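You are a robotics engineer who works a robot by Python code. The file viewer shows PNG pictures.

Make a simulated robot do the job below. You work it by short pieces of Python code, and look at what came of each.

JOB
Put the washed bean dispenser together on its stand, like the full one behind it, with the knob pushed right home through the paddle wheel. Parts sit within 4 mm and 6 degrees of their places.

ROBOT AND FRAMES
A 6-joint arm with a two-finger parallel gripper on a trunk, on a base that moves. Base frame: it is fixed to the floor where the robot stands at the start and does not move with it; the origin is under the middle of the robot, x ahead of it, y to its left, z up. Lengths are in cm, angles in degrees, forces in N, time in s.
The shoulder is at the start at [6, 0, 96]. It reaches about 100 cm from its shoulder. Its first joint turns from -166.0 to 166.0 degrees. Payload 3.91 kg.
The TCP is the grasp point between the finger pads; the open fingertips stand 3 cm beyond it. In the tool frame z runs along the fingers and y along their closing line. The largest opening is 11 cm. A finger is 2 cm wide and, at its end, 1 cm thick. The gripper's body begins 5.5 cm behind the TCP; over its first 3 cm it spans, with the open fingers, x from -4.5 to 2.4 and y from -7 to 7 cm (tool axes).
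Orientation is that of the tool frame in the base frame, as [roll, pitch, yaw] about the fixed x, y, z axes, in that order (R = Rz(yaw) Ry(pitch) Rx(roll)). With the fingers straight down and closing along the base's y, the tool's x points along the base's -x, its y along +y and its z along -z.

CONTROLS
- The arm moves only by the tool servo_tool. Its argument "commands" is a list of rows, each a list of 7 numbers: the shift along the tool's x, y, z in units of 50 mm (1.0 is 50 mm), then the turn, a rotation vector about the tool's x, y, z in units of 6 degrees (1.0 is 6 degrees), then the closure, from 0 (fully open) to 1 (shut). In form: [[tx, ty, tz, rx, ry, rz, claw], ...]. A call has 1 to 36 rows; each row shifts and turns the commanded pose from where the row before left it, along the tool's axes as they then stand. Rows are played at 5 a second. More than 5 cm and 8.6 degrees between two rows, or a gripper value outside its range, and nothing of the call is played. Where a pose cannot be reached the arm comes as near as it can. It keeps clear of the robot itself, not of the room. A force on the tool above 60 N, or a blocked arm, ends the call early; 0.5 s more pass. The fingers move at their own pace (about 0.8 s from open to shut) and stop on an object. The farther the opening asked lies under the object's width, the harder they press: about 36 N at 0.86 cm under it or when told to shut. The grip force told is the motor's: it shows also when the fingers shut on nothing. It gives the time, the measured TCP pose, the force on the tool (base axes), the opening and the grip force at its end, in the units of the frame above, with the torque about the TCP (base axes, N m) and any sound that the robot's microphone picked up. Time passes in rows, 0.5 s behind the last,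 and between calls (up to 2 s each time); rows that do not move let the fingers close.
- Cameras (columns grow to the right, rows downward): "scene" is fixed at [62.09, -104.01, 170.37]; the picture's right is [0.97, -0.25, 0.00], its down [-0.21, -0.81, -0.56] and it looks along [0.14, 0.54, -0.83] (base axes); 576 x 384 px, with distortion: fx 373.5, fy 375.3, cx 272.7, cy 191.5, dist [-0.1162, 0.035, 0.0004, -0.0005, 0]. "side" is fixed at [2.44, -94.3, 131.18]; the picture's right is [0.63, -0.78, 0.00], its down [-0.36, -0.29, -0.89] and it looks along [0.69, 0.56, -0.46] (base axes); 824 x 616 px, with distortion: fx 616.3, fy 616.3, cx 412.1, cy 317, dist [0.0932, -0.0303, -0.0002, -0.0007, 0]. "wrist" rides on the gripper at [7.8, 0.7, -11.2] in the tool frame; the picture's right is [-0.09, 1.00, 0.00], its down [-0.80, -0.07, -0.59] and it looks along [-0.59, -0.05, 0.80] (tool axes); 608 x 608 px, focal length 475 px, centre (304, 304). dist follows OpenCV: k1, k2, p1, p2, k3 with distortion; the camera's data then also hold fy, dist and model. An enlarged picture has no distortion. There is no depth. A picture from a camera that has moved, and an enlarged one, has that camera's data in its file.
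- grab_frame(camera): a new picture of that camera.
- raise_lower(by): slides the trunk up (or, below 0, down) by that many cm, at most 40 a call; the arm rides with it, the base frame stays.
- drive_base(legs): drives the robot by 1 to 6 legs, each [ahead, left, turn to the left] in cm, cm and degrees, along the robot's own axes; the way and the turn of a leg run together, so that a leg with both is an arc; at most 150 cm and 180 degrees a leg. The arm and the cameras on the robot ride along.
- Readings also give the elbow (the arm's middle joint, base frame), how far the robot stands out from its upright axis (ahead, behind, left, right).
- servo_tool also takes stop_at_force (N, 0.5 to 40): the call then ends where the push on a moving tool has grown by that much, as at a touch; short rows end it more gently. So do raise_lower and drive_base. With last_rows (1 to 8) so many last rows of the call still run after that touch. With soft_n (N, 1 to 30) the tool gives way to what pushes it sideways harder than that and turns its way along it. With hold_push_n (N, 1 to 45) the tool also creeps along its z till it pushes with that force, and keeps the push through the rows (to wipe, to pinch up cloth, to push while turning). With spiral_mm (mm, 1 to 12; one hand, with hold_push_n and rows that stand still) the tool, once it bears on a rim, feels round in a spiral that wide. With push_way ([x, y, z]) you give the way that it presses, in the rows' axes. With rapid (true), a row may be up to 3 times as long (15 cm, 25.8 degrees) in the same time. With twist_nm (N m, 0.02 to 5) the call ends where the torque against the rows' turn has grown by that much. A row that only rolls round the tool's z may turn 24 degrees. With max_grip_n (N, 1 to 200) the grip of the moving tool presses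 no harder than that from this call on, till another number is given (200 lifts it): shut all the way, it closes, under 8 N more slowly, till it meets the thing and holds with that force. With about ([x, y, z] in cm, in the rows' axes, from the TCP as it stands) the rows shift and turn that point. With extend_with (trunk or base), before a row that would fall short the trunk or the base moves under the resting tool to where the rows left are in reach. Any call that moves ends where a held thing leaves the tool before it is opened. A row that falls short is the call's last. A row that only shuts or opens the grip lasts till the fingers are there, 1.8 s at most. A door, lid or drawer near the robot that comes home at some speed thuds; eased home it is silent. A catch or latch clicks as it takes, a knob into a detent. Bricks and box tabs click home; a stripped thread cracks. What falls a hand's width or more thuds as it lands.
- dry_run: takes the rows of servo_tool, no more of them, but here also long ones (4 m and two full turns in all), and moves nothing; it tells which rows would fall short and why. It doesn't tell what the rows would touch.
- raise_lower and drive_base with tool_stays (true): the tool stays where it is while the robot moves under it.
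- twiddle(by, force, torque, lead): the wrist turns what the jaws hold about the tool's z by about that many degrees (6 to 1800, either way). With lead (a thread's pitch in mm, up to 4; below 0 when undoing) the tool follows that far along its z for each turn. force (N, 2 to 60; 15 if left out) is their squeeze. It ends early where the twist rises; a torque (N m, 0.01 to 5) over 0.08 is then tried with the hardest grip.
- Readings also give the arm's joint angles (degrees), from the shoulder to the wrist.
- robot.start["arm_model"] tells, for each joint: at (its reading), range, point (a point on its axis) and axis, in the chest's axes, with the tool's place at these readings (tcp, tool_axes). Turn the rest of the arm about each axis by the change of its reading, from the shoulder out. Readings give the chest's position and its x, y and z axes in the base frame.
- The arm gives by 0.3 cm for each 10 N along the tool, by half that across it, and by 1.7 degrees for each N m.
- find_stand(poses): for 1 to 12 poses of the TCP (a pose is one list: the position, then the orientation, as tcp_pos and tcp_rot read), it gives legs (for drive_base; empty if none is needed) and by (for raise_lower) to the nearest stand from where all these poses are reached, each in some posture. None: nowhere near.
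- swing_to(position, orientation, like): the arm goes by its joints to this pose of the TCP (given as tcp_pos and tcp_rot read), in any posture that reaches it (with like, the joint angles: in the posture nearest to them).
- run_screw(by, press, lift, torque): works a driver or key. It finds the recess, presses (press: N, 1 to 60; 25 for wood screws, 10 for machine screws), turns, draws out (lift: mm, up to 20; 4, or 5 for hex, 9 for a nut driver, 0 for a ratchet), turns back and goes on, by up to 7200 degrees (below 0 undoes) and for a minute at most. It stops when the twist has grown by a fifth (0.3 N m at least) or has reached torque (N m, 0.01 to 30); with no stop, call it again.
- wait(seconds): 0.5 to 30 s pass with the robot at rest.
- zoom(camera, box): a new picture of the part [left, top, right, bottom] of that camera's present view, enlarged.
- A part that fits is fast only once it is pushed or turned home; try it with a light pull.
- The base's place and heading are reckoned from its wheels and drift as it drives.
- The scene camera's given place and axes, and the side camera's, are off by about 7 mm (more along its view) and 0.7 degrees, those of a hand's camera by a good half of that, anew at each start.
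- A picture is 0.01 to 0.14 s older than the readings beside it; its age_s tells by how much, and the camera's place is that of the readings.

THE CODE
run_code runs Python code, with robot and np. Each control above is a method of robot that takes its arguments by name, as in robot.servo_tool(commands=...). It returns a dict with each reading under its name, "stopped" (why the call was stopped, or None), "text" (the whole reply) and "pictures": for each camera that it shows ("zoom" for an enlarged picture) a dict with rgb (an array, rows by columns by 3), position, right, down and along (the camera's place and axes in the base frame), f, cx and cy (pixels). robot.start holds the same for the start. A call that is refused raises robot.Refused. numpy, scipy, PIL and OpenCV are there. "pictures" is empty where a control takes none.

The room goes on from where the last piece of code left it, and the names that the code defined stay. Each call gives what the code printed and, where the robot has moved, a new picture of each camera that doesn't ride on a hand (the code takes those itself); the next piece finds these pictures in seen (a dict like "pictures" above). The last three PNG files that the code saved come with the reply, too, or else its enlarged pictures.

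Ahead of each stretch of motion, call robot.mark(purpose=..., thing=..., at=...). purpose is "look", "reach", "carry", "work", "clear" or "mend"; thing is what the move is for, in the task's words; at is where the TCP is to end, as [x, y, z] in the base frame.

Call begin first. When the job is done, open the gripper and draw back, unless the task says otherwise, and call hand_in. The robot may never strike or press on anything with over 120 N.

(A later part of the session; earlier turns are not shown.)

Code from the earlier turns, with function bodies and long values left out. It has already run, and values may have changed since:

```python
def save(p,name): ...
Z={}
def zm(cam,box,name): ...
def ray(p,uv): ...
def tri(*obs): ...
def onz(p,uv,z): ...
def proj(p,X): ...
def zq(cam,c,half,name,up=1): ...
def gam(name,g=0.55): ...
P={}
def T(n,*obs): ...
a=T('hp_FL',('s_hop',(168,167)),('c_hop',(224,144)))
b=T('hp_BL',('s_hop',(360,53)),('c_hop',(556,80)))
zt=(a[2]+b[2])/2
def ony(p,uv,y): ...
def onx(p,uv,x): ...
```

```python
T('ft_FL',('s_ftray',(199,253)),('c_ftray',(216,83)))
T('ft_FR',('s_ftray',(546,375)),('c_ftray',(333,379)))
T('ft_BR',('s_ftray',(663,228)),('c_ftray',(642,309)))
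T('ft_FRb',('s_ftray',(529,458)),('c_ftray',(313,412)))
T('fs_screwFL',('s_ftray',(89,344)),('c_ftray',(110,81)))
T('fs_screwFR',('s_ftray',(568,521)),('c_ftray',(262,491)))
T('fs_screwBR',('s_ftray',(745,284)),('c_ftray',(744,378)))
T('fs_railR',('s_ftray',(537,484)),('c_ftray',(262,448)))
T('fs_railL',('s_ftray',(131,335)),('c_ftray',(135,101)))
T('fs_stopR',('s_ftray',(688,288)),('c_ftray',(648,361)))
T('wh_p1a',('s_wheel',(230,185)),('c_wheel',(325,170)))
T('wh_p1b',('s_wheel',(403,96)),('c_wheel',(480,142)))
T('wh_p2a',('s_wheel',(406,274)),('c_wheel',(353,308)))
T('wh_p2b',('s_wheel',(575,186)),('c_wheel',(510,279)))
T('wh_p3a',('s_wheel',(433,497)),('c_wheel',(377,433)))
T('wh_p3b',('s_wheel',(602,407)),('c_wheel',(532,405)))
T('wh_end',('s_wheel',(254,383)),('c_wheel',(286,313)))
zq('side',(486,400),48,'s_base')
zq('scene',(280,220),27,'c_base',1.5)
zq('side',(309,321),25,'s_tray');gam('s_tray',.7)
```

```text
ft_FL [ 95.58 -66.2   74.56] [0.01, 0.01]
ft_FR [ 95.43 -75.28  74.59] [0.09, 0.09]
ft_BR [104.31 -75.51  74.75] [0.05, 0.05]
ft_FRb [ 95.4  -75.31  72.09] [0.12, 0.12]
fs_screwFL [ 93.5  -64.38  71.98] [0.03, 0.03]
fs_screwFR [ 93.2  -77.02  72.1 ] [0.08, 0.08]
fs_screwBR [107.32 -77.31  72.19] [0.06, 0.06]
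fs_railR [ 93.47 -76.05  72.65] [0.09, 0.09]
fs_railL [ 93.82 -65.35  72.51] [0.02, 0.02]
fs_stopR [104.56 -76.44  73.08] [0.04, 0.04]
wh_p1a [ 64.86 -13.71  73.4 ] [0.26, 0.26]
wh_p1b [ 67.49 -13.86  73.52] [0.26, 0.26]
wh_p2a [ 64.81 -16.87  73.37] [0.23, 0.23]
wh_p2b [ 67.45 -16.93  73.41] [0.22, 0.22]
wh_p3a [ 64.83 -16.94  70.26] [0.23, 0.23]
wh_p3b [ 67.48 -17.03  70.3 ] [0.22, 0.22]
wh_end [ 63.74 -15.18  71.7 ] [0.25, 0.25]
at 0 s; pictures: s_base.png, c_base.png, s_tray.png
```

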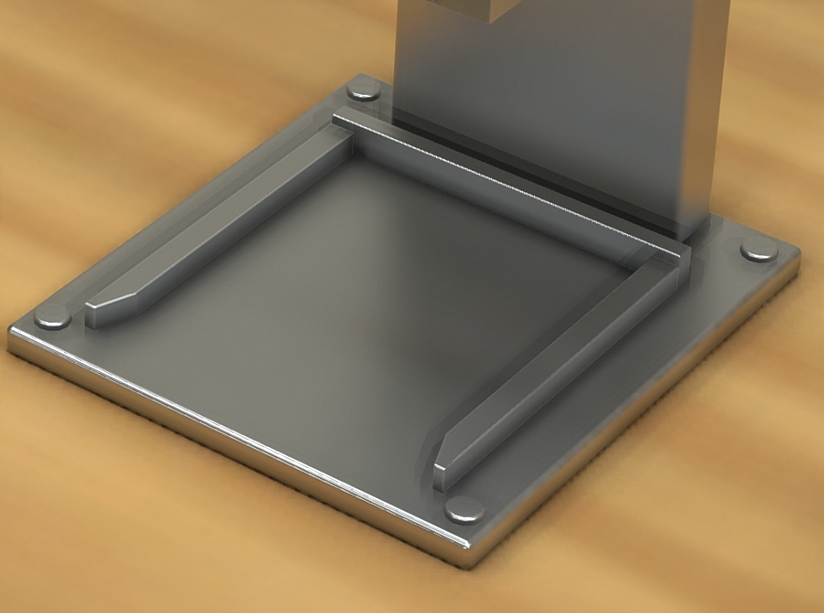

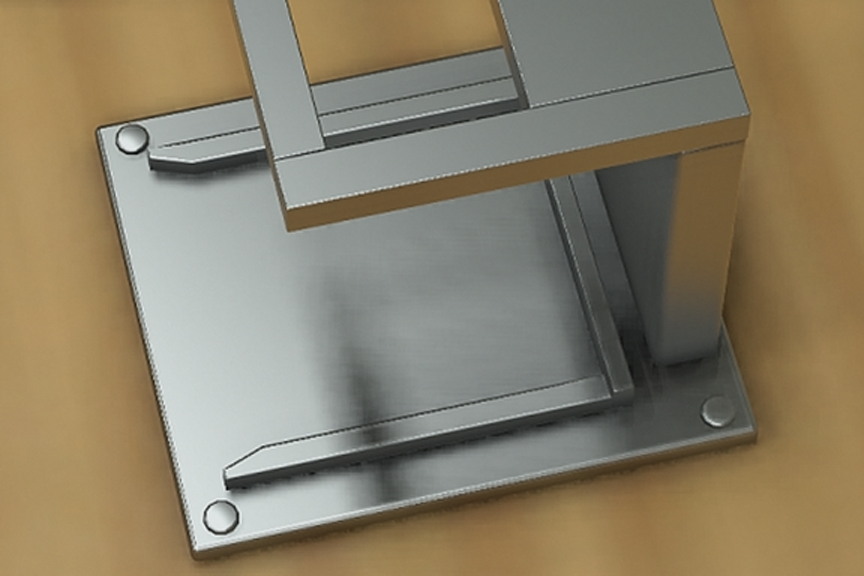

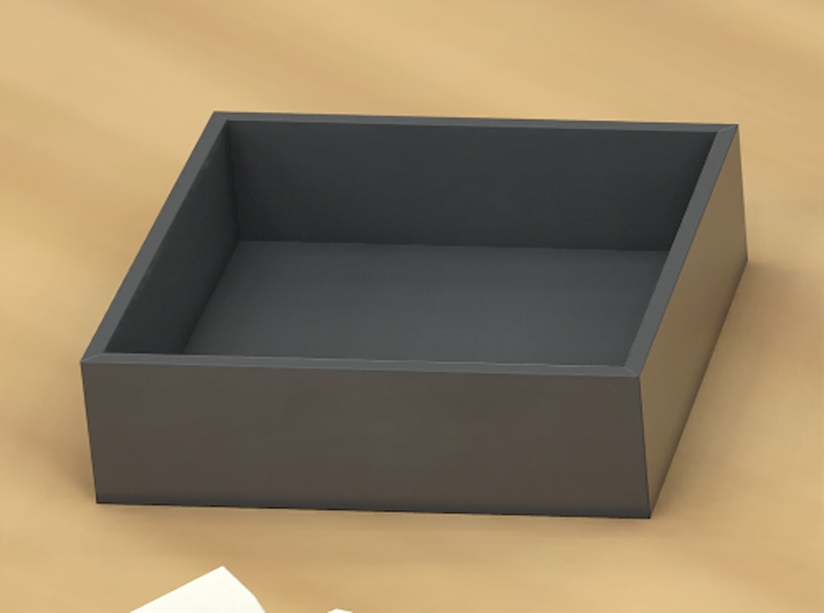

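```python
T('sb_screwFL',('s_base',(52,315)),('c_base',(132,138)))
T('sb_screwFR',('s_base',(465,508)),('c_base',(221,516)))
T('sb_screwBR',('s_base',(759,247)),('c_base',(717,410)))
T('sb_railL_in',('s_base',(136,294)),('c_base',(194,162)))
T('sb_railR_in',('s_base',(445,433)),('c_base',(262,446)))
T('sb_railR_tip',('s_base',(445,469)),('c_base',(226,479)))
T('sb_railR_tipb',('s_base',(444,492)),('c_base',(227,490)))
T('sb_stopR',('s_base',(682,257)),('c_base',(614,391)))
zq('scene',(249,120),17,'c_tray',1.5);gam('c_tray',.7)
zq('scene',(236,174),18,'c_lid',1.5);gam('c_lid',.7)
zq('side',(360,382),38,'s_lid');gam('s_lid',.7)
```

```text
sb_screwFL [ 70.8  -43.35  71.36] [0.09, 0.09]
sb_screwFR [ 70.53 -56.04  71.47] [0.0, 0.0]
sb_screwBR [ 84.67 -56.39  71.74] [0.02, 0.02]
sb_railL_in [ 72.32 -44.93  71.89] [0.08, 0.08]
sb_railR_in [ 72.07 -54.5   72.07] [0.03, 0.03]
sb_railR_tip [ 70.87 -55.24  72.05] [0.02, 0.02]
sb_railR_tipb [ 70.89 -55.24  71.35] [0.01, 0.01]
sb_stopR [ 81.89 -55.53  72.54] [0.0, 0.0]
at 0 s; pictures: c_tray.png, c_lid.png, s_lid.png
```

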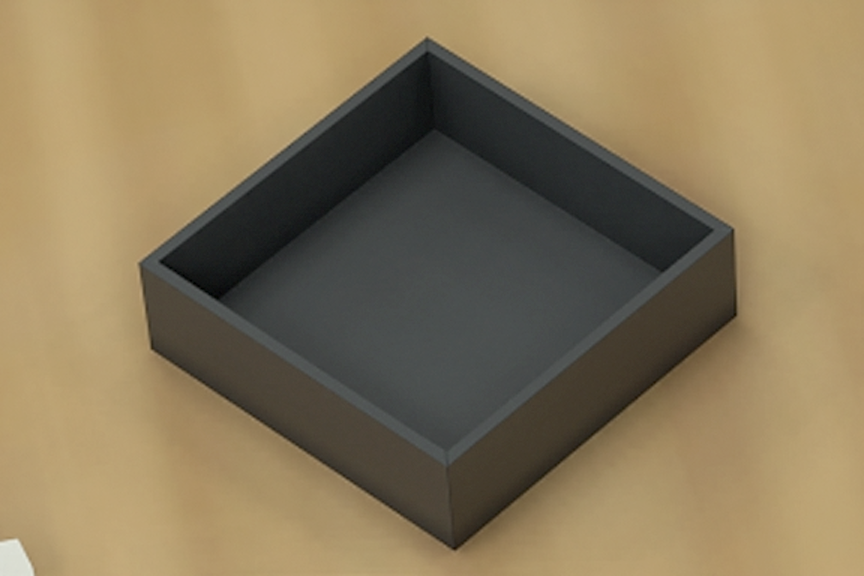

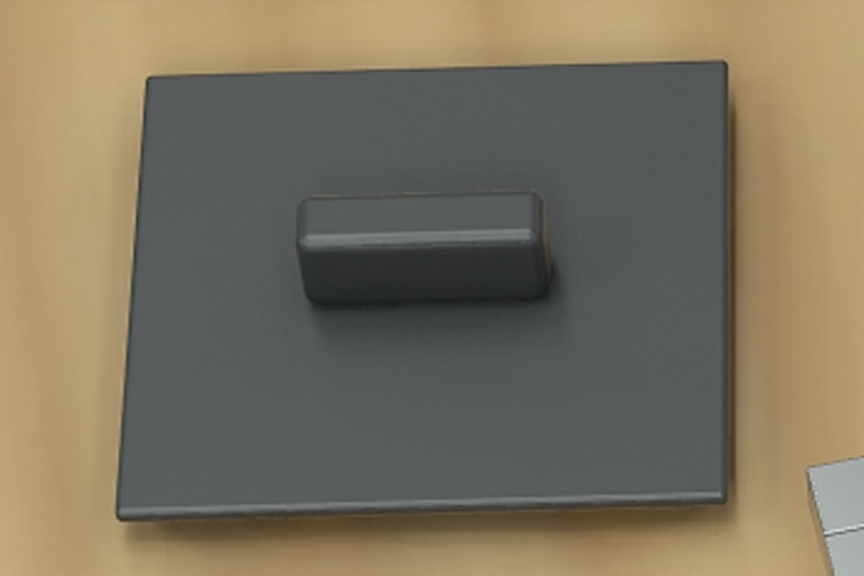

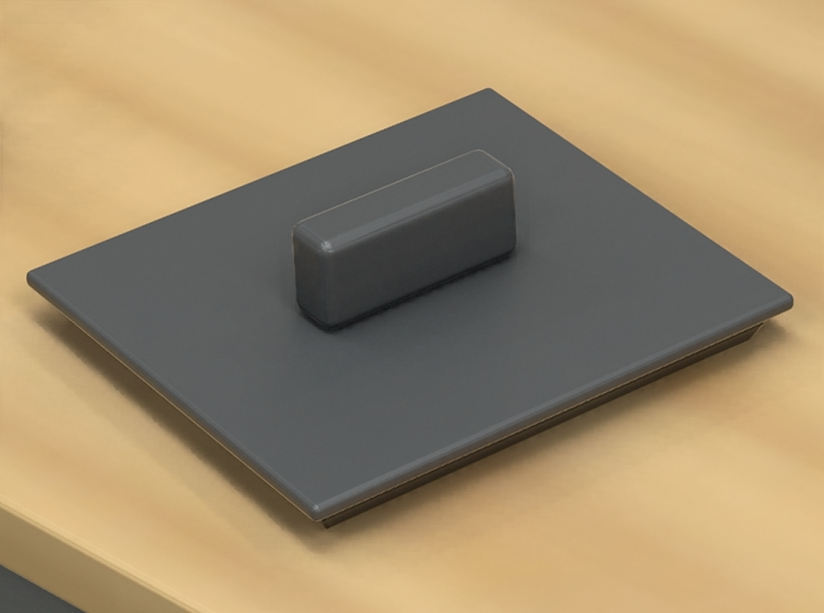

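```python
from scipy.spatial.transform import Rotation as Rot, Slerp
from scipy.optimize import least_squares
T('tr_1',('s_tray',(81,361)),('c_tray',(139,264)))
T('tr_2',('s_tray',(214,111)),('c_tray',(427,37)))
T('tr_3',('s_tray',(738,124)),('c_tray',(734,229)))
T('tr_4',('s_tray',(639,377)),('c_tray',(448,465)))
T('tr_1b',('s_tray',(97,502)),('c_tray',(152,348)))
T('tr_4b',('s_tray',(650,518)),('c_tray',(454,550)))
T('tr_3b',('s_tray',(748,259)),('c_tray',(737,315)))
T('ld_1',('s_lid',(26,273)),('c_lid',(147,76)))
T('ld_2',('s_lid',(490,87)),('c_lid',(727,60)))
T('ld_3',('s_lid',(794,296)),('c_lid',(727,495)))
T('ld_4',('s_lid',(316,512)),('c_lid',(116,513)))
T('ld_h',('s_lid',(326,245)),('c_lid',(305,243)))
S0=robot.start['pictures']
print('table corner',tri((S0['side'],(178,337)),(S0['scene'],(194,98))))
for uv in [(88,108),(88,163),(60,168)]: print('chest',onz(S0['scene'],uv,76))
AM=robot.start['arm_model']
def FK(q,upto=False):
    R=np.eye(3);t=np.zeros(3);pts=[]
    for i in range(7):
        p=np.array(AM['point'][i]);pts.append(R@p+t)
        if i==2: continue
        ax=np.array(AM['axis'][i]);ax=ax/np.linalg.norm(ax)
        Ri=Rot.from_rotvec(ax*np.radians(q[i]-AM['at'][i])).as_matrix()
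        t=t+R@(p-Ri@p);R=R@Ri
    out=R@np.array(AM['tcp'])+t,R@np.array(AM['tool_axes']).T
    return (out+(pts,)) if upto else out
LO=np.array([r[0] for r in AM['range']]);HI=np.array([r[1] for r in AM['range']]);IDX=[0,1,3,4,5,6]
def IK(p,R,chest,q0):
    def f(x):
        q=np.zeros(7);q[IDX]=x;pp,RR=FK(q)
        return np.r_[pp+chest-p,20*Rot.from_matrix(RR.T@R).as_rotvec()]
    s=least_squares(f,np.clip(np.array(q0,float)[IDX],LO[IDX]+.1,HI[IDX]-.1),bounds=(LO[IDX],HI[IDX]))
    q=np.zeros(7);q[IDX]=s.x;return q.round(0),round(float(np.linalg.norm(s.fun)),2)
RD=np.diag([-1.,1,-1])
def Rz(a):return Rot.from_euler('z',a,degrees=True).as_matrix()
def Ry(a):return Rot.from_euler('y',a,degrees=True).as_matrix()
def Rx(a):return Rot.from_euler('x',a,degrees=True).as_matrix()
def ori(yaw=0,tilt=0,spin=0): # tilt>0: fingers lean ahead
    return Rz(yaw)@Ry(-tilt)@Rz(spin)@RD
poses={'traypick':([74.5,-9,74.5],ori(35,45)),'trayin':([66,-49.7,77],ori(0,45)),'trayplace':([72.5,-49.7,75.5],ori(0,45)),
'chute':([71.5,-74.3,81],ori()),'chuteplace':([77,-50,95],ori()),'wheel':([66,-17,75],Rx(45)@RD),'hopper':([107,-55,90],ori(-90)),'hopperup':([105,-52,100],ori(-80)),
'hopperplace':([77,-56,110],ori()),'knob':([71.3,-83,81],ori()),'knobpre':([61,-50,87.3],ori(0,90)),'knobin':([70,-50,87.3],ori(0,90)),'lid':([68,-30,75],ori(-13)),'lidplace':([77,-50,111],ori(-90))}
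for ch in ([30,-30,96],[29,-27,96]):
  print(ch)
  for k,(p,R) in poses.items():
    best=min((IK(np.array(p),R,np.array(ch),q0) for q0 in ([0,11,0,93,0,75,0],[60,11,0,130,60,-60,0],[60,11,0,130,-90,70,90])),key=lambda x:x[1])
    print('  ',k,*best)
```

```text
tr_1 [71.47 -5.87 72.75] [0.29, 0.29]
tr_2 [78.98 -0.64 72.82] [0.29, 0.29]
tr_3 [84.17 -8.27 72.95] [0.26, 0.26]
tr_4 [ 76.7  -13.43  72.85] [0.23, 0.23]
tr_1b [71.53 -5.78 70.06] [0.28, 0.28]
tr_4b [ 76.7  -13.46  70.23] [0.22, 0.22]
tr_3b [84.21 -8.26 70.3 ] [0.25, 0.25]
ld_1 [ 63.56 -22.81  71.23] [0.21, 0.21]
ld_2 [ 75.58 -25.64  71.46] [0.19, 0.19]
ld_3 [ 73.13 -36.7   71.5 ] [0.11, 0.11]
ld_4 [ 61.09 -33.91  71.26] [0.11, 0.11]
ld_h [ 65.91 -29.81  73.58] [0.21, 0.21]
table corner (array([59.47, 12.5 , 69.12]), [0.08, 0.08])
chest [20.39 10.06 76.  ]
chest [ 21.42 -16.9   76.  ]
chest [ 12.03 -16.55  76.  ]
[30, -30, 96]
   traypick [-38.  54.   0. 122.   3. -41.  -0.] 0.0
   trayin [ 40.  51.   0. 136. -36. -51.  -6.] 0.0
   trayplace [ 31.  53.   0. 128. -30. -46.  -1.] 0.0
   chute [ 45.  51.   0.  75.  -0.  54. -45.] 0.0
   chuteplace [ 18.  28.   0.  90.  -0.  63. -18.] 0.0
   wheel [ -1.  51.   0. 112.  74.  47. -66.] 0.0
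   hopper [14. 71.  0. 18. -0. 91. 76.] 0.0
   hopperup [13. 62.  0. 19. -0. 98. 67.] 0.0
   hopperplace [ 25.  23.   0.  70.  -0.  87. -25.] 0.0
   knob [ 50.  58.   0.  60.  -0.  62. -50.] 0.0
   knobpre [ 72.  64.   0. 145. -74. -98. -27.] 0.0
   knobin [  45.   61.    0.  137.  -47. -102.  -13.] 0.0
   lid [-12.  42.   0. 120.  -0.  18.  25.] 0.0
   lidplace [18. 19.  0. 74. -0. 87. 72.] 0.0
[29, -27, 96]
   traypick [-32.  54.   0. 124.  -3. -43.   0.] 0.0
   trayin [ 44.  50.   0. 132. -42. -47.  -2.] 0.0
   trayplace [ 35.  53.   0. 124. -37. -43.   2.] 0.0
   chute [ 46.  54.   0.  69.  -0.  57. -46.] 0.0
   chuteplace [ 21.  30.   0.  86.  -0.  64. -21.] 0.0
   wheel [  4.  51.   0. 110.  69.  49. -65.] 0.0
   hopper [16. 77.  0.  6. -0. 97. 74.] 0.0
   hopperup [ 15.  68.   0.   9.  -0. 104.  65.] 0.0
   hopperplace [ 27.  27.   0.  65.  -0.  88. -27.] 0.0
   knob [ 51.  62.   0.  52.  -0.  66. -51.] 0.0
   knobpre [ 72.  61.   0. 140. -73. -96. -20.] 0.0
   knobin [ 49.  59.   0. 133. -49. -98.  -9.] 0.0
   lid [ -6.  42.   0. 118.  -0.  19.  19.] 0.0
   lidplace [21. 22.  0. 70. -0. 88. 69.] 0.0
at 0 s; pictures: none, as the robot has not moved
```

```python
zq('scene',(128,42),26,'c_g0',1.5); zq('side',(92,185),45,'s_g0')
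G0=robot.start
robot.mark(purpose='reach',thing='drip tray',at=[74.7,-29.6,104.6])
r=robot.drive_base(legs=[[31,-31,0]])
print(r['text'])
LAST=r
W={}
def wr(name):
    r=robot.grab_frame(camera='wrist');p=dict(r['pictures']['wrist']);Z[name]=p;W[name]=p
    p['tcp']=np.array(LAST['tcp_pos']);p['R']=Rot.from_euler('xyz',LAST['tcp_rot'],degrees=True).as_matrix();p['width']=LAST['width']
    save(p,name+'.png');return p
wr('w1')
```

```text
clock: 2.8
tcp_pos: [75.98, -31.09, 104.48]
tcp_rot: [179.9, -0.1, 179.7]
wrist_force: [-0.1, -0.1, -0.9]
moment: [0.01, -0.01, -0.03]
width: 11.0
finger_force: 0.1
joint angles: [-12.1, 11.6, 0.0, 93.3, 0.0, 75.1, 12.1]
elbow: [41.48, -31.66, 138.97]
trunk travel left (down, up): [-37.5, 16.5]
robot x, y, heading: [31.84, -32.3, 0.1]
stands out: [48.3, 28.0, 28.0, 28.0]
chest position: [32.11, -32.26, 96.04]
chest axes: [[1.0, -0.0049, -0.0001], [0.0049, 1.0, -0.0004], [0.0001, 0.0004, 1.0]]
at 3 s; pictures: scene, side, c_g0.png, s_g0.png, w1.png
```

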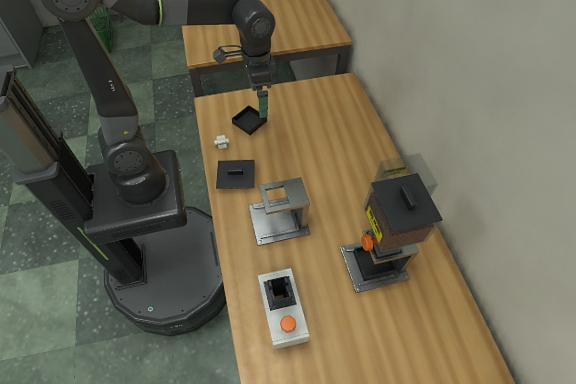

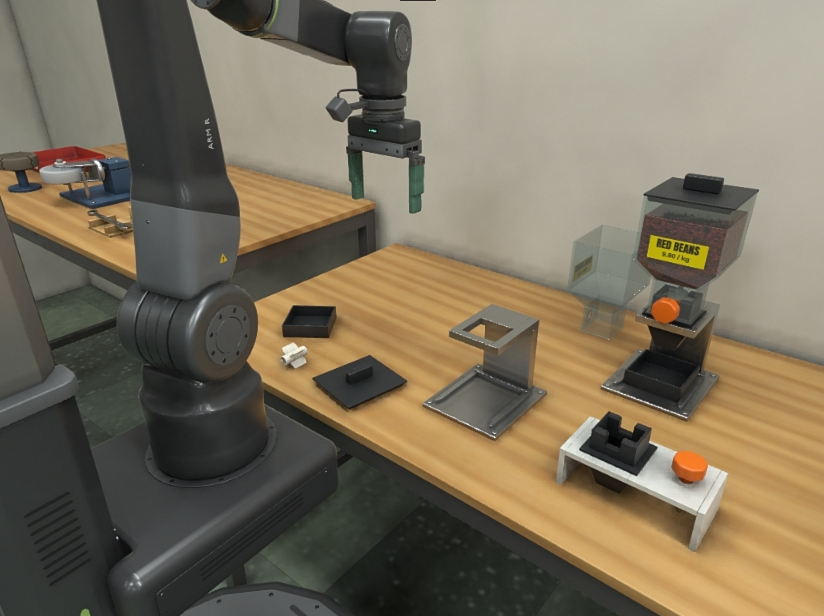

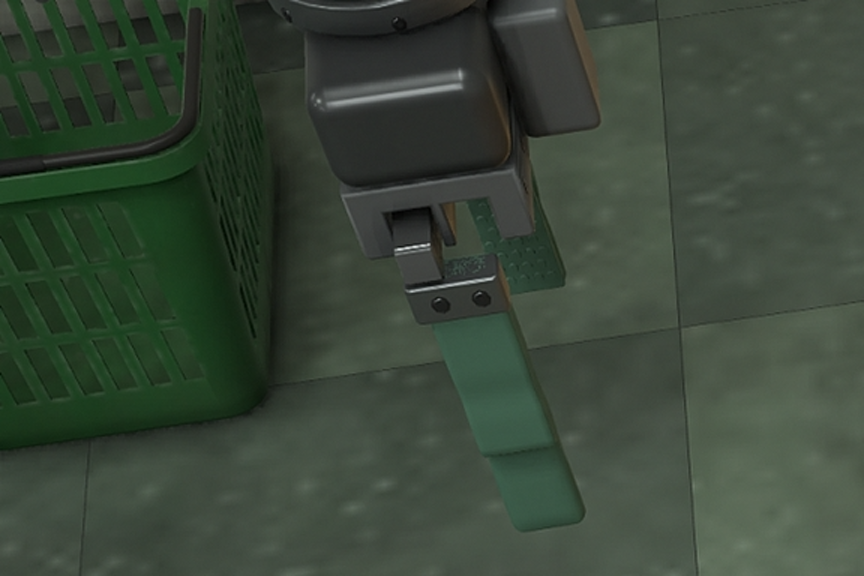

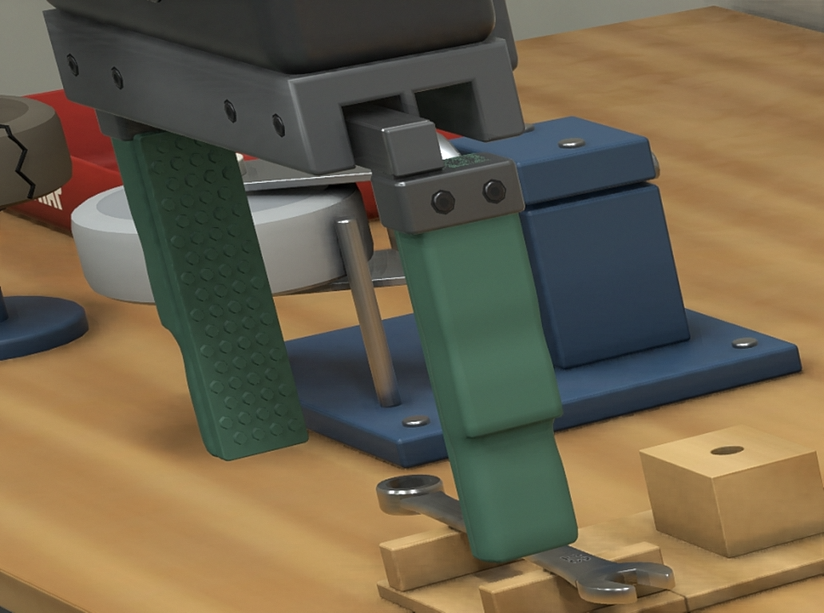

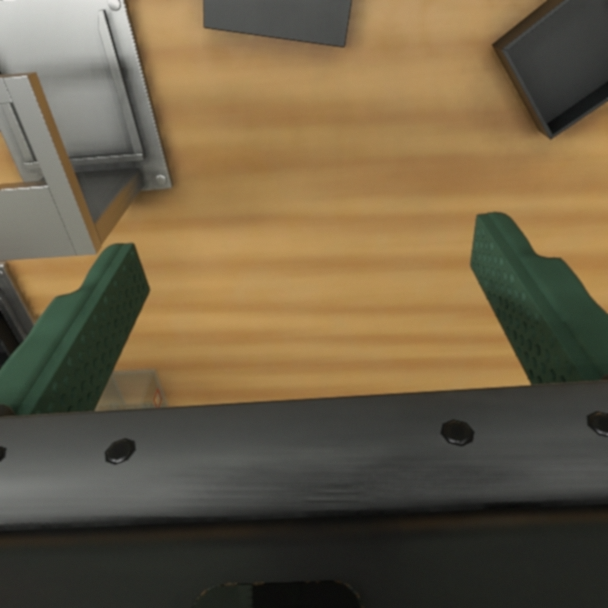

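```python
G1=LAST
zq('scene',(263,98),26,'c_g1',1.5); zq('side',(387,177),42,'s_g1')
def wz(c,half,name,up=1):
    p=zq('wrist',c,half,name,up);W[name]=p
    p['tcp']=np.array(LAST['tcp_pos']);p['R']=Rot.from_euler('xyz',LAST['tcp_rot'],degrees=True).as_matrix();p['width']=LAST['width']
    return p
wz((150,150),150,'w1a',1.5)
print(G1['tcp_pos'],G1['tcp_rot'],{a:b for a,b in Z['w1a'].items() if a!='rgb'})
```

```text
[75.98, -31.09, 104.48] [179.9, -0.1, 179.7] {'position': array([ 68.16, -30.31, 115.84]), 'right': array([ 9.270e-02,  9.957e-01, -6.000e-04]), 'down': array([ 0.8012, -0.0743,  0.5937]), 'along': array([ 0.5912, -0.0555, -0.8046]), 'f': 1443.6, 'cx': 924.4000000000001, 'cy': 924.4000000000001, 'age_s': 0.07, 'tcp': array([ 75.98, -31.09, 104.48]), 'R': array([[-0.99998477,  0.005239  , -0.00173616],
       [ 0.00523596,  0.99998475,  0.00175444],
       [ 0.00174533,  0.00174533, -0.99999695]]), 'width': 11.0}
at 3 s; pictures: c_g1.png, s_g1.png, w1a.png
```

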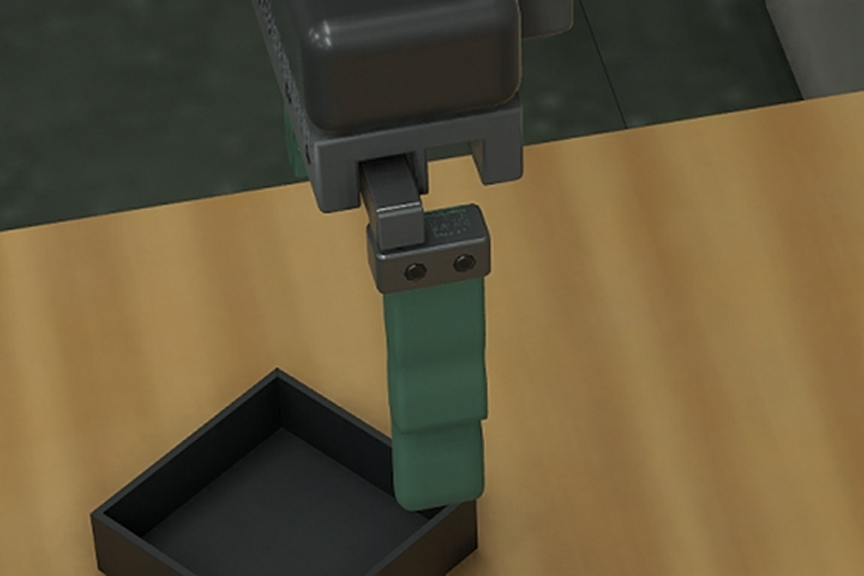

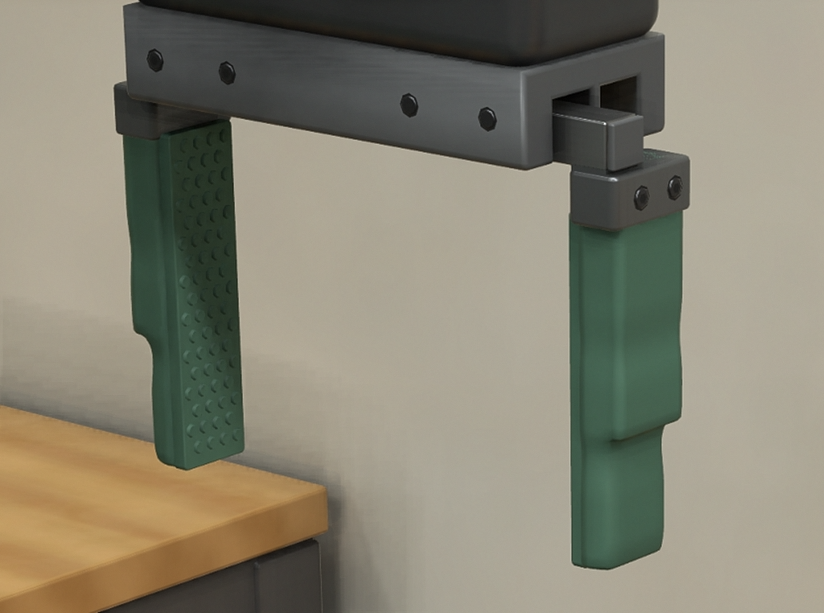

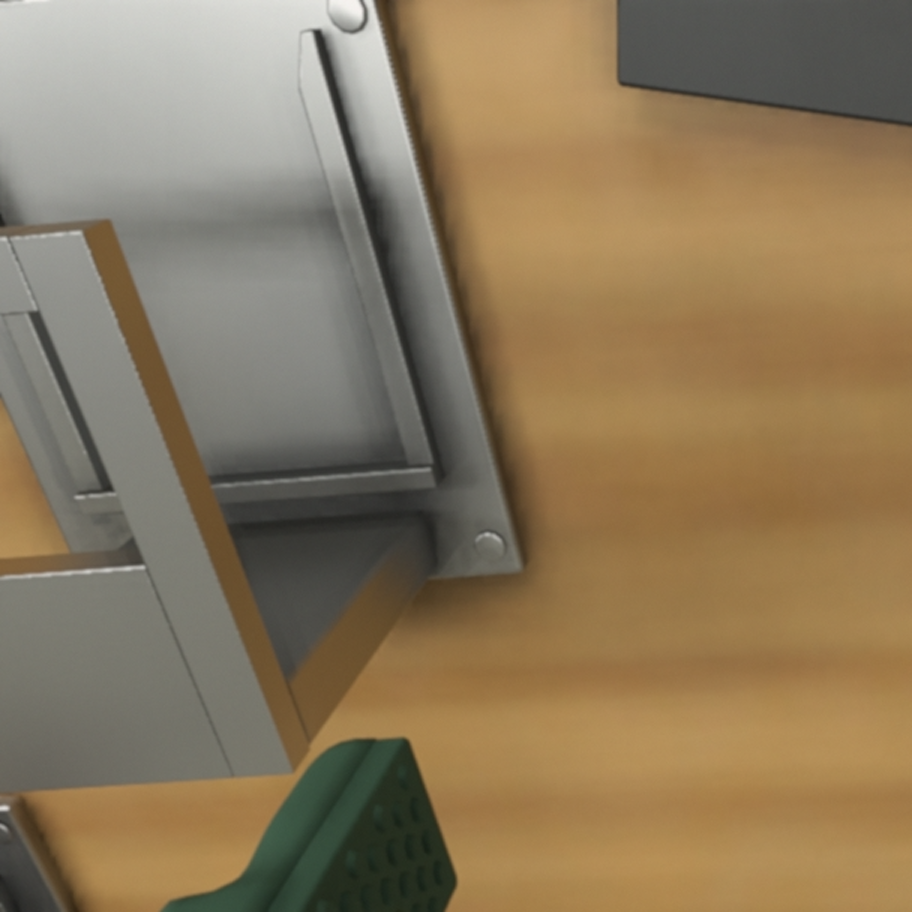

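```python
wz((458,150),150,'w1b',1.5)
wz((280,80),80,'w1c',1.5)
```

```text
at 3 s; pictures: w1b.png, w1c.png
```

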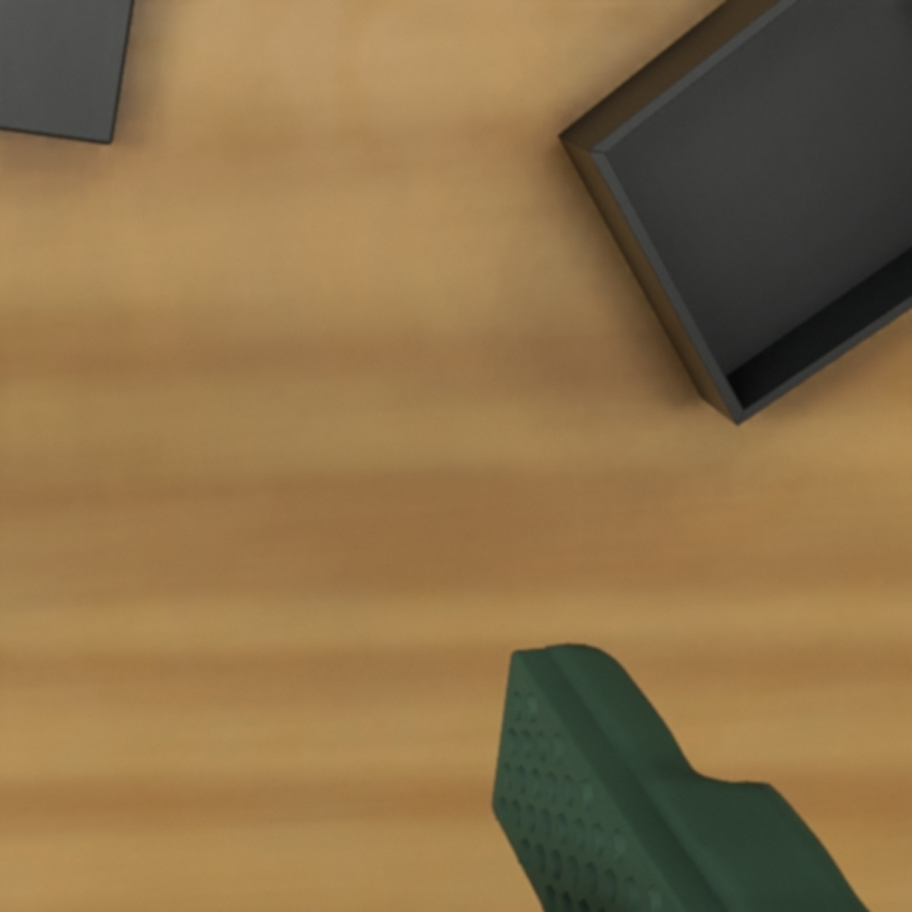

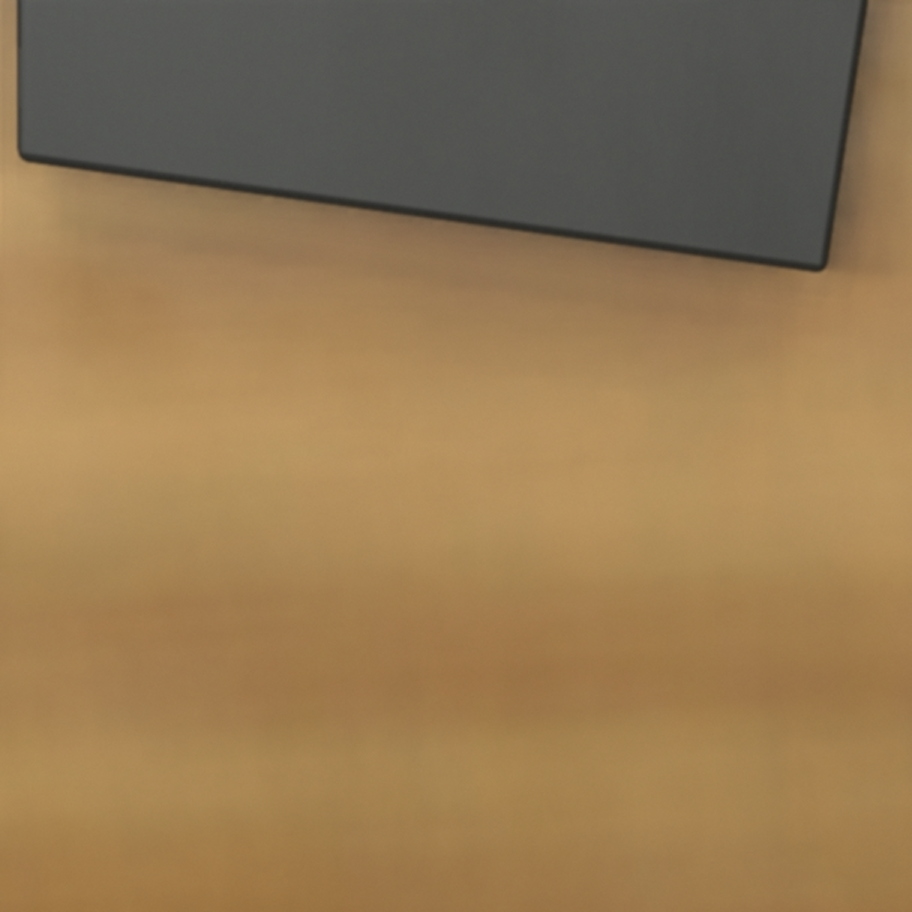

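```python
r=robot.grab_frame(camera='wrist');print(r.keys());print(r['text'])
p=r['pictures']['wrist'];print({a:b for a,b in p.items() if a!='rgb'})
def RR(r):return Rot.from_euler('xyz',r['tcp_rot'],degrees=True).as_matrix()
for rr,pp in ((G0,S0['wrist']),(G1,Z['w1']),(G1,Z['w1b'])):
    R=RR(rr);print(R.T@(pp['position']-np.array(rr['tcp_pos'])),(R.T@np.array([pp['right'],pp['down'],pp['along']]).T).T.round(4).tolist())
```

```text
dict_keys(['stopped', 'text', 'taken', 'pictures'])
taken
{'position': array([ 68.16, -30.31, 115.84]), 'right': array([ 9.270e-02,  9.957e-01, -6.000e-04]), 'down': array([ 0.8012, -0.0743,  0.5937]), 'along': array([ 0.5912, -0.0555, -0.8046]), 'f': 474.9, 'cx': 304.0, 'cy': 304.0, 'age_s': 0.07}
[  7.7    0.74 -11.21] [[-0.0872, 0.9962, -0.0018], [-0.801, -0.0711, -0.5944], [-0.5923, -0.0504, 0.8042]]
[  7.84379187   0.75884601 -11.34502013] [[-0.0875, 0.9962, 0.0022], [-0.8005, -0.0691, -0.5952], [-0.5929, -0.0538, 0.8035]]
[  7.84379187   0.75884601 -11.34502013] [[-0.0875, 0.9962, 0.0022], [-0.8005, -0.0691, -0.5952], [-0.5929, -0.0538, 0.8035]]
at 3 s; pictures: none, as the robot has not moved
```

```python
OBS={k:list(v[1]) for k,v in P.items()}
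def ob(n,*o): OBS.setdefault(n,[]).extend(o)
ob('st_FL',('w1a',(83,232)));ob('st_BL',('w1a',(293,772)));ob('ho_FL',('w1a',(37,311)));ob('ho_BL',('w1a',(145,567)))
ob('sb_screwFL',('w1a',(346,11)));ob('sb_screwBL',('w1a',(488,546)),('s_base',(363,89)));ob('sb_railL_in',('w1a',(299,88)))
ob('sb_stopL',('w1a',(433,468)),('s_base',(332,115)));ob('sb_stopR',('w1a',(76,495)))
ob('ld_3',('w1a',(618,83)));ob('ld_2',('w1b',(111,142)))
ob('tr_4',('w1b',(592,151)));ob('tr_4b',('w1b',(558,135)));ob('tr_3',('w1b',(738,424)))
# tool points: name, pose key, picture, uv
POSE={'G0':G0,'G1':G1}
TOBS=[('scrA','G0','c_g0',(440,304)),('scrB','G0','c_g0',(481,298)),('scrA','G0','s_g0',(443,201)),('scrB','G0','s_g0',(494,190)),
('scrA','G1','c_g1',(415,271)),('scrB','G1','c_g1',(464,262)),('scrA','G1','s_g1',(642,197)),('scrB','G1','s_g1',(675,186)),
('b1','G1','s_g1',(155,60)),('b2','G1','s_g1',(227,72)),('b3','G1','s_g1',(409,104)),('b4','G1','s_g1',(488,118)),
('b1','G0','s_g0',(72,64)),('b2','G0','s_g0',(117,77)),('b3','G0','s_g0',(230,111)),('b4','G0','s_g0',(279,125)),
('b2','G1','w1',(457,432)),('b3','G1','w1',(120,451)),
('tLp','G1','s_g1',(184,471)),('tLm','G1','s_g1',(244,452)),('tRp','G1','s_g1',(572,567)),('tLp','G0','s_g0',(224,462)),('tLm','G0','s_g0',(309,441)),('tLm','G0','c_g0',(567,285)),
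('tLp','G1','w1b',(513,651)),('tLm','G1','w1b',(492,806)),('tRp','G1','w1a',(407,737)),('tRm','G1','w1a',(458,882))]
TP0={'scrA':[.5,-7.3,-4.7],'scrB':[-.5,-7.3,-4.7],'b1':[2.2,5.5,-6.5],'b2':[2.2,3,-6.5],'b3':[2.2,-3,-6.5],'b4':[2.2,-5.5,-6.5],'tLp':[1,5.5,3],'tLm':[-1,5.5,3],'tRp':[1,-5.5,3],'tRm':[-1,-5.5,3]}
SAMEZ=[['st_FL','st_BL','st_BR','st_FR','ho_FL','ho_BL','ho_BR','ho_FR'],['tr_1','tr_2','tr_3','tr_4'],['tr_1b','tr_4b','tr_3b'],['ld_1','ld_2','ld_3','ld_4'],
['sb_screwFL','sb_screwFR','sb_screwBR','sb_screwBL','fs_screwFL','fs_screwFR','fs_screwBR'],['sb_stopR','sb_stopL','fs_stopR'],['fl_FL','fl_FR','fl_BR','hb_FR','hb_BR'],['hp_FL','hp_BL'],['ft_FL','ft_FR','ft_BR'],['sb_railL_in','sb_railR_in','sb_railR_tip','fs_railR','fs_railL']]
WPOSE={'w1':'G1','w1a':'G1','w1b':'G1','w1c':'G1'}
def camkind(n):return {'s':'side','c':'scene','w':'wrist'}[n[0]]
def corrected(n,C):
    p=Z[n];k=camkind(n);A=np.array([p['right'],p['down'],p['along']]).T
    u,_,vt=np.linalg.svd(A);A=u@vt
    d=C[k];pos=p['position']+A@d[:3];A=A@Rot.from_rotvec(np.radians(d[3:])).as_matrix()
    if k=='wrist' and n in WPOSE and ('P'+WPOSE[n]) in C:
        e=C['P'+WPOSE[n]];pos=pos+e[:3];A=Rot.from_rotvec(np.radians(e[3:])).as_matrix()@A
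    return {'position':pos,'right':A[:,0],'down':A[:,1],'along':A[:,2],'f':p['f'],'cx':p['cx'],'cy':p['cy'],'rgb':p['rgb']}
CAL={};PT={};TP={}
def BA(verbose=True):
    global CAL,PT,TP
    names=[k for k in OBS if len(OBS[k])>1];tn=list(TP0);pk=list(POSE)
    ck=['scene','side','wrist']+['P'+k for k in pk]+['T'+k for k in pk]
    x0=np.r_[np.concatenate([CAL.get(k,np.zeros(6)) for k in ck]),np.concatenate([PT[n] if n in PT else tri(*OBS[n])[0] for n in names]),np.concatenate([TP.get(n,TP0[n]) for n in tn])]
    pics=set(o[0] for n in names for o in OBS[n])|set(o[2] for o in TOBS)
    RP={k:RR(POSE[k]) for k in pk}
    def un(x):
        C={k:x[6*i:6*i+6] for i,k in enumerate(ck)};o=6*len(ck)
        X={n:x[o+3*i:o+3*i+3] for i,n in enumerate(names)};o+=3*len(names)
        Tt={n:x[o+3*i:o+3*i+3] for i,n in enumerate(tn)};return C,X,Tt
    def f(x,lab=None):
        C,X,Tt=un(x);cams={n:corrected(n,C) for n in pics};res=[]
        def add(l,v):
            res.append(np.atleast_1d(v))
            if lab is not None:lab.append((l,np.atleast_1d(v)))
        def e(pic,uv,Xw,s):
            c=cams[pic];d=Xw-c['position'];z=d@c['along']
            return np.array([d@c['right']-z*(uv[0]-c['cx'])/c['f'],d@c['down']-z*(uv[1]-c['cy'])/c['f']])/s
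        for n in names:
            for pic,uv in OBS[n]: add((n,pic),e(pic,uv,X[n],0.035))
        for n,k,pic,uv in TOBS:
            d=C['T'+k];Xw=np.array(POSE[k]['tcp_pos'])+d[:3]+Rot.from_rotvec(np.radians(d[3:])).as_matrix()@RP[k]@Tt[n]
            add((n,pic),e(pic,uv,Xw,0.06 if n[0]=='t' else 0.025))
        for g in SAMEZ:
            z=np.array([X[n][2] for n in g if n in X]);add(('z',g[0]),(z-z.mean())/0.04)
        add('scene',C['scene']/[.9,.9,1.2,.7,.7,.7]);add('side',C['side']/[.9,.9,1.2,.7,.7,.7]);add('wrist',C['wrist']/[.3,.3,.4,.35,.35,.35])
        for k in pk:
            add('P'+k,C['P'+k]/[.06,.06,.06,.08,.08,.08])
            add('T'+k,C['T'+k]/([1,1,.1,.12,.12,.5] if k=='G0' else [.06,.06,.06,.1,.1,.1]))
        for n in tn: add(n,(Tt[n]-TP0[n])/(0.05 if n[0]=='t' else 1.))
        add('sym',np.r_[Tt['scrA'][0]+Tt['scrB'][0],Tt['scrA'][1:]-Tt['scrB'][1:],Tt['b1'][1]+Tt['b4'][1],Tt['b2'][1]+Tt['b3'][1],[Tt[b][0]-Tt['b1'][0] for b in('b2','b3','b4')],[Tt[b][2]-Tt['b1'][2] for b in('b2','b3','b4')]]/0.01)
        return np.concatenate(res)
    s=least_squares(f,x0,loss='soft_l1',f_scale=2.,max_nfev=25)
    CAL,PT,TP=un(s.x);lab=[];f(s.x,lab)
    if verbose:
        print('cost',round(s.cost,1),'n',len(s.fun)-len(s.x))
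        for k in ck:print(k,CAL[k].round(2))
        print([(l,v.round(1).tolist()) for l,v in lab if abs(v).max()>2.5])
import time;t0=time.time();BA();print(time.time()-t0)
for n in PT:print(n,PT[n].round(2))
for n in TP:print(n,TP[n].round(2))
```

```text
cost 167.7 n 202
scene [-0.33  0.82 -0.64  0.4   0.04 -0.19]
side [ 0.6   0.15  0.65  0.08 -0.18  0.18]
wrist [ 1.04 -0.51  0.53 -0.72  0.17  0.34]
PG0 [ 0.  0. -0.  0.  0. -0.]
PG1 [ 0.01  0.13 -0.03  0.07 -0.14 -0.  ]
TG0 [ 1.1   0.81 -0.52  0.05  0.07  0.12]
TG1 [ 0.56  1.14 -0.24 -0.07  0.01  0.09]
[(('tLm', 'c_g0'), [-3.5, 0.6]), ('wrist', [3.5, -1.7, 1.3, -2.0, 0.5, 1.0]), ('TG0', [1.1, 0.8, -5.2, 0.4, 0.6, 0.2]), ('TG1', [9.3, 18.9, -4.1, -0.7, 0.1, 0.9]), ('tLp', [0.9, 2.8, 0.8]), ('tLm', [0.0, 3.9, 1.2]), ('sym', [-0.2, -0.2, 0.3, -0.1, -0.0, 0.2, 0.3, 2.5, -0.2, 0.1, -0.1])]
24.687078952789307
fl_FL [ 67.93 -70.61  77.55]
fl_FR [ 67.8  -78.27  77.57]
fl_BR [ 74.64 -78.39  77.58]
hb_FR [ 68.74 -77.38  77.59]
hb_BR [ 73.78 -77.48  77.59]
ht_FL [ 68.81 -71.56  80.55]
ht_BL [ 73.8  -71.72  80.72]
ht_BR [ 73.73 -77.44  80.56]
ht_FR [ 68.71 -77.35  80.55]
notchF_L [ 68.81 -73.51  78.83]
notchB_L [ 73.79 -73.61  78.91]
notchB_Li [ 73.05 -73.55  78.77]
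notchF_Li [ 69.59 -73.55  78.9 ]
rack_FL [ 66.91 -68.39  77.05]
st_FL [ 72.84 -45.67  84.79]
st_BL [ 84.92 -45.9   84.87]
st_BR [ 84.75 -54.92  84.83]
st_FR [ 72.59 -54.79  84.83]
ho_FL [ 74.14 -47.21  84.81]
ho_BL [ 79.5  -47.29  84.83]
ho_BR [ 79.33 -53.39  84.85]
ho_FR [ 74.   -53.3   84.84]
st_FRb [ 72.68 -54.75  83.63]
hp_FL [106.82 -49.39  90.39]
hp_BL [119.15 -49.52  90.38]
hp_FLm [107.   -49.39  80.41]
lab1 [117.28 -49.38  84.68]
lab2 [109.05 -49.32  81.35]
ft_FL [ 95.46 -66.25  74.57]
ft_FR [ 95.33 -75.31  74.56]
ft_BR [104.34 -75.48  74.57]
ft_FRb [ 95.3  -75.33  72.06]
fs_screwFL [ 93.39 -64.43  72.01]
fs_screwFR [ 93.14 -77.03  72.02]
fs_screwBR [107.39 -77.25  71.99]
fs_railR [ 93.43 -76.06  72.55]
fs_railL [ 93.71 -65.4   72.52]
fs_stopR [104.65 -76.38  72.83]
wh_p1a [ 64.56 -14.37  74.06]
wh_p1b [ 67.19 -14.48  74.16]
wh_p2a [ 64.52 -17.52  74.03]
wh_p2b [ 67.15 -17.54  74.04]
wh_p3a [ 64.54 -17.56  70.94]
wh_p3b [ 67.19 -17.61  70.95]
wh_end [ 63.45 -15.84  72.38]
sb_screwFL [ 70.5  -43.78  71.92]
sb_screwFR [ 70.23 -56.39  71.96]
sb_screwBR [ 84.43 -56.57  71.98]
sb_railL_in [ 71.99 -45.36  72.45]
sb_railR_in [ 71.78 -54.82  72.5 ]
sb_railR_tip [ 70.58 -55.58  72.5 ]
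sb_railR_tipb [ 70.61 -55.56  71.78]
sb_stopR [ 81.66 -55.69  72.77]
tr_1 [71.14 -6.53 73.45]
tr_2 [78.66 -1.19 73.45]
tr_3 [83.88 -8.69 73.47]
tr_4 [ 76.36 -13.98  73.46]
tr_1b [71.2  -6.45 70.8 ]
tr_4b [ 76.37 -13.99  70.84]
tr_3b [83.93 -8.64 70.82]
ld_1 [ 63.22 -23.53  72.01]
ld_2 [ 75.2  -26.2   72.08]
ld_3 [ 72.75 -37.22  72.08]
ld_4 [ 60.77 -34.57  72.02]
ld_h [ 65.62 -30.36  74.17]
sb_screwBL [ 84.63 -44.07  71.99]
sb_stopL [ 81.85 -44.78  72.78]
scrA [ 0.56 -7.08 -4.83]
scrB [-0.56 -7.08 -4.83]
b1 [ 2.45  4.67 -6.4 ]
b2 [ 2.46  2.55 -6.41]
b3 [ 2.46 -2.55 -6.4 ]
b4 [ 2.48 -4.67 -6.41]
tLp [1.04 5.64 3.04]
tLm [-1.    5.7   3.06]
tRp [ 0.98 -5.52  3.06]
tRm [-0.99 -5.5   3.  ]
at 3 s; pictures: none, as the robot has not moved
```

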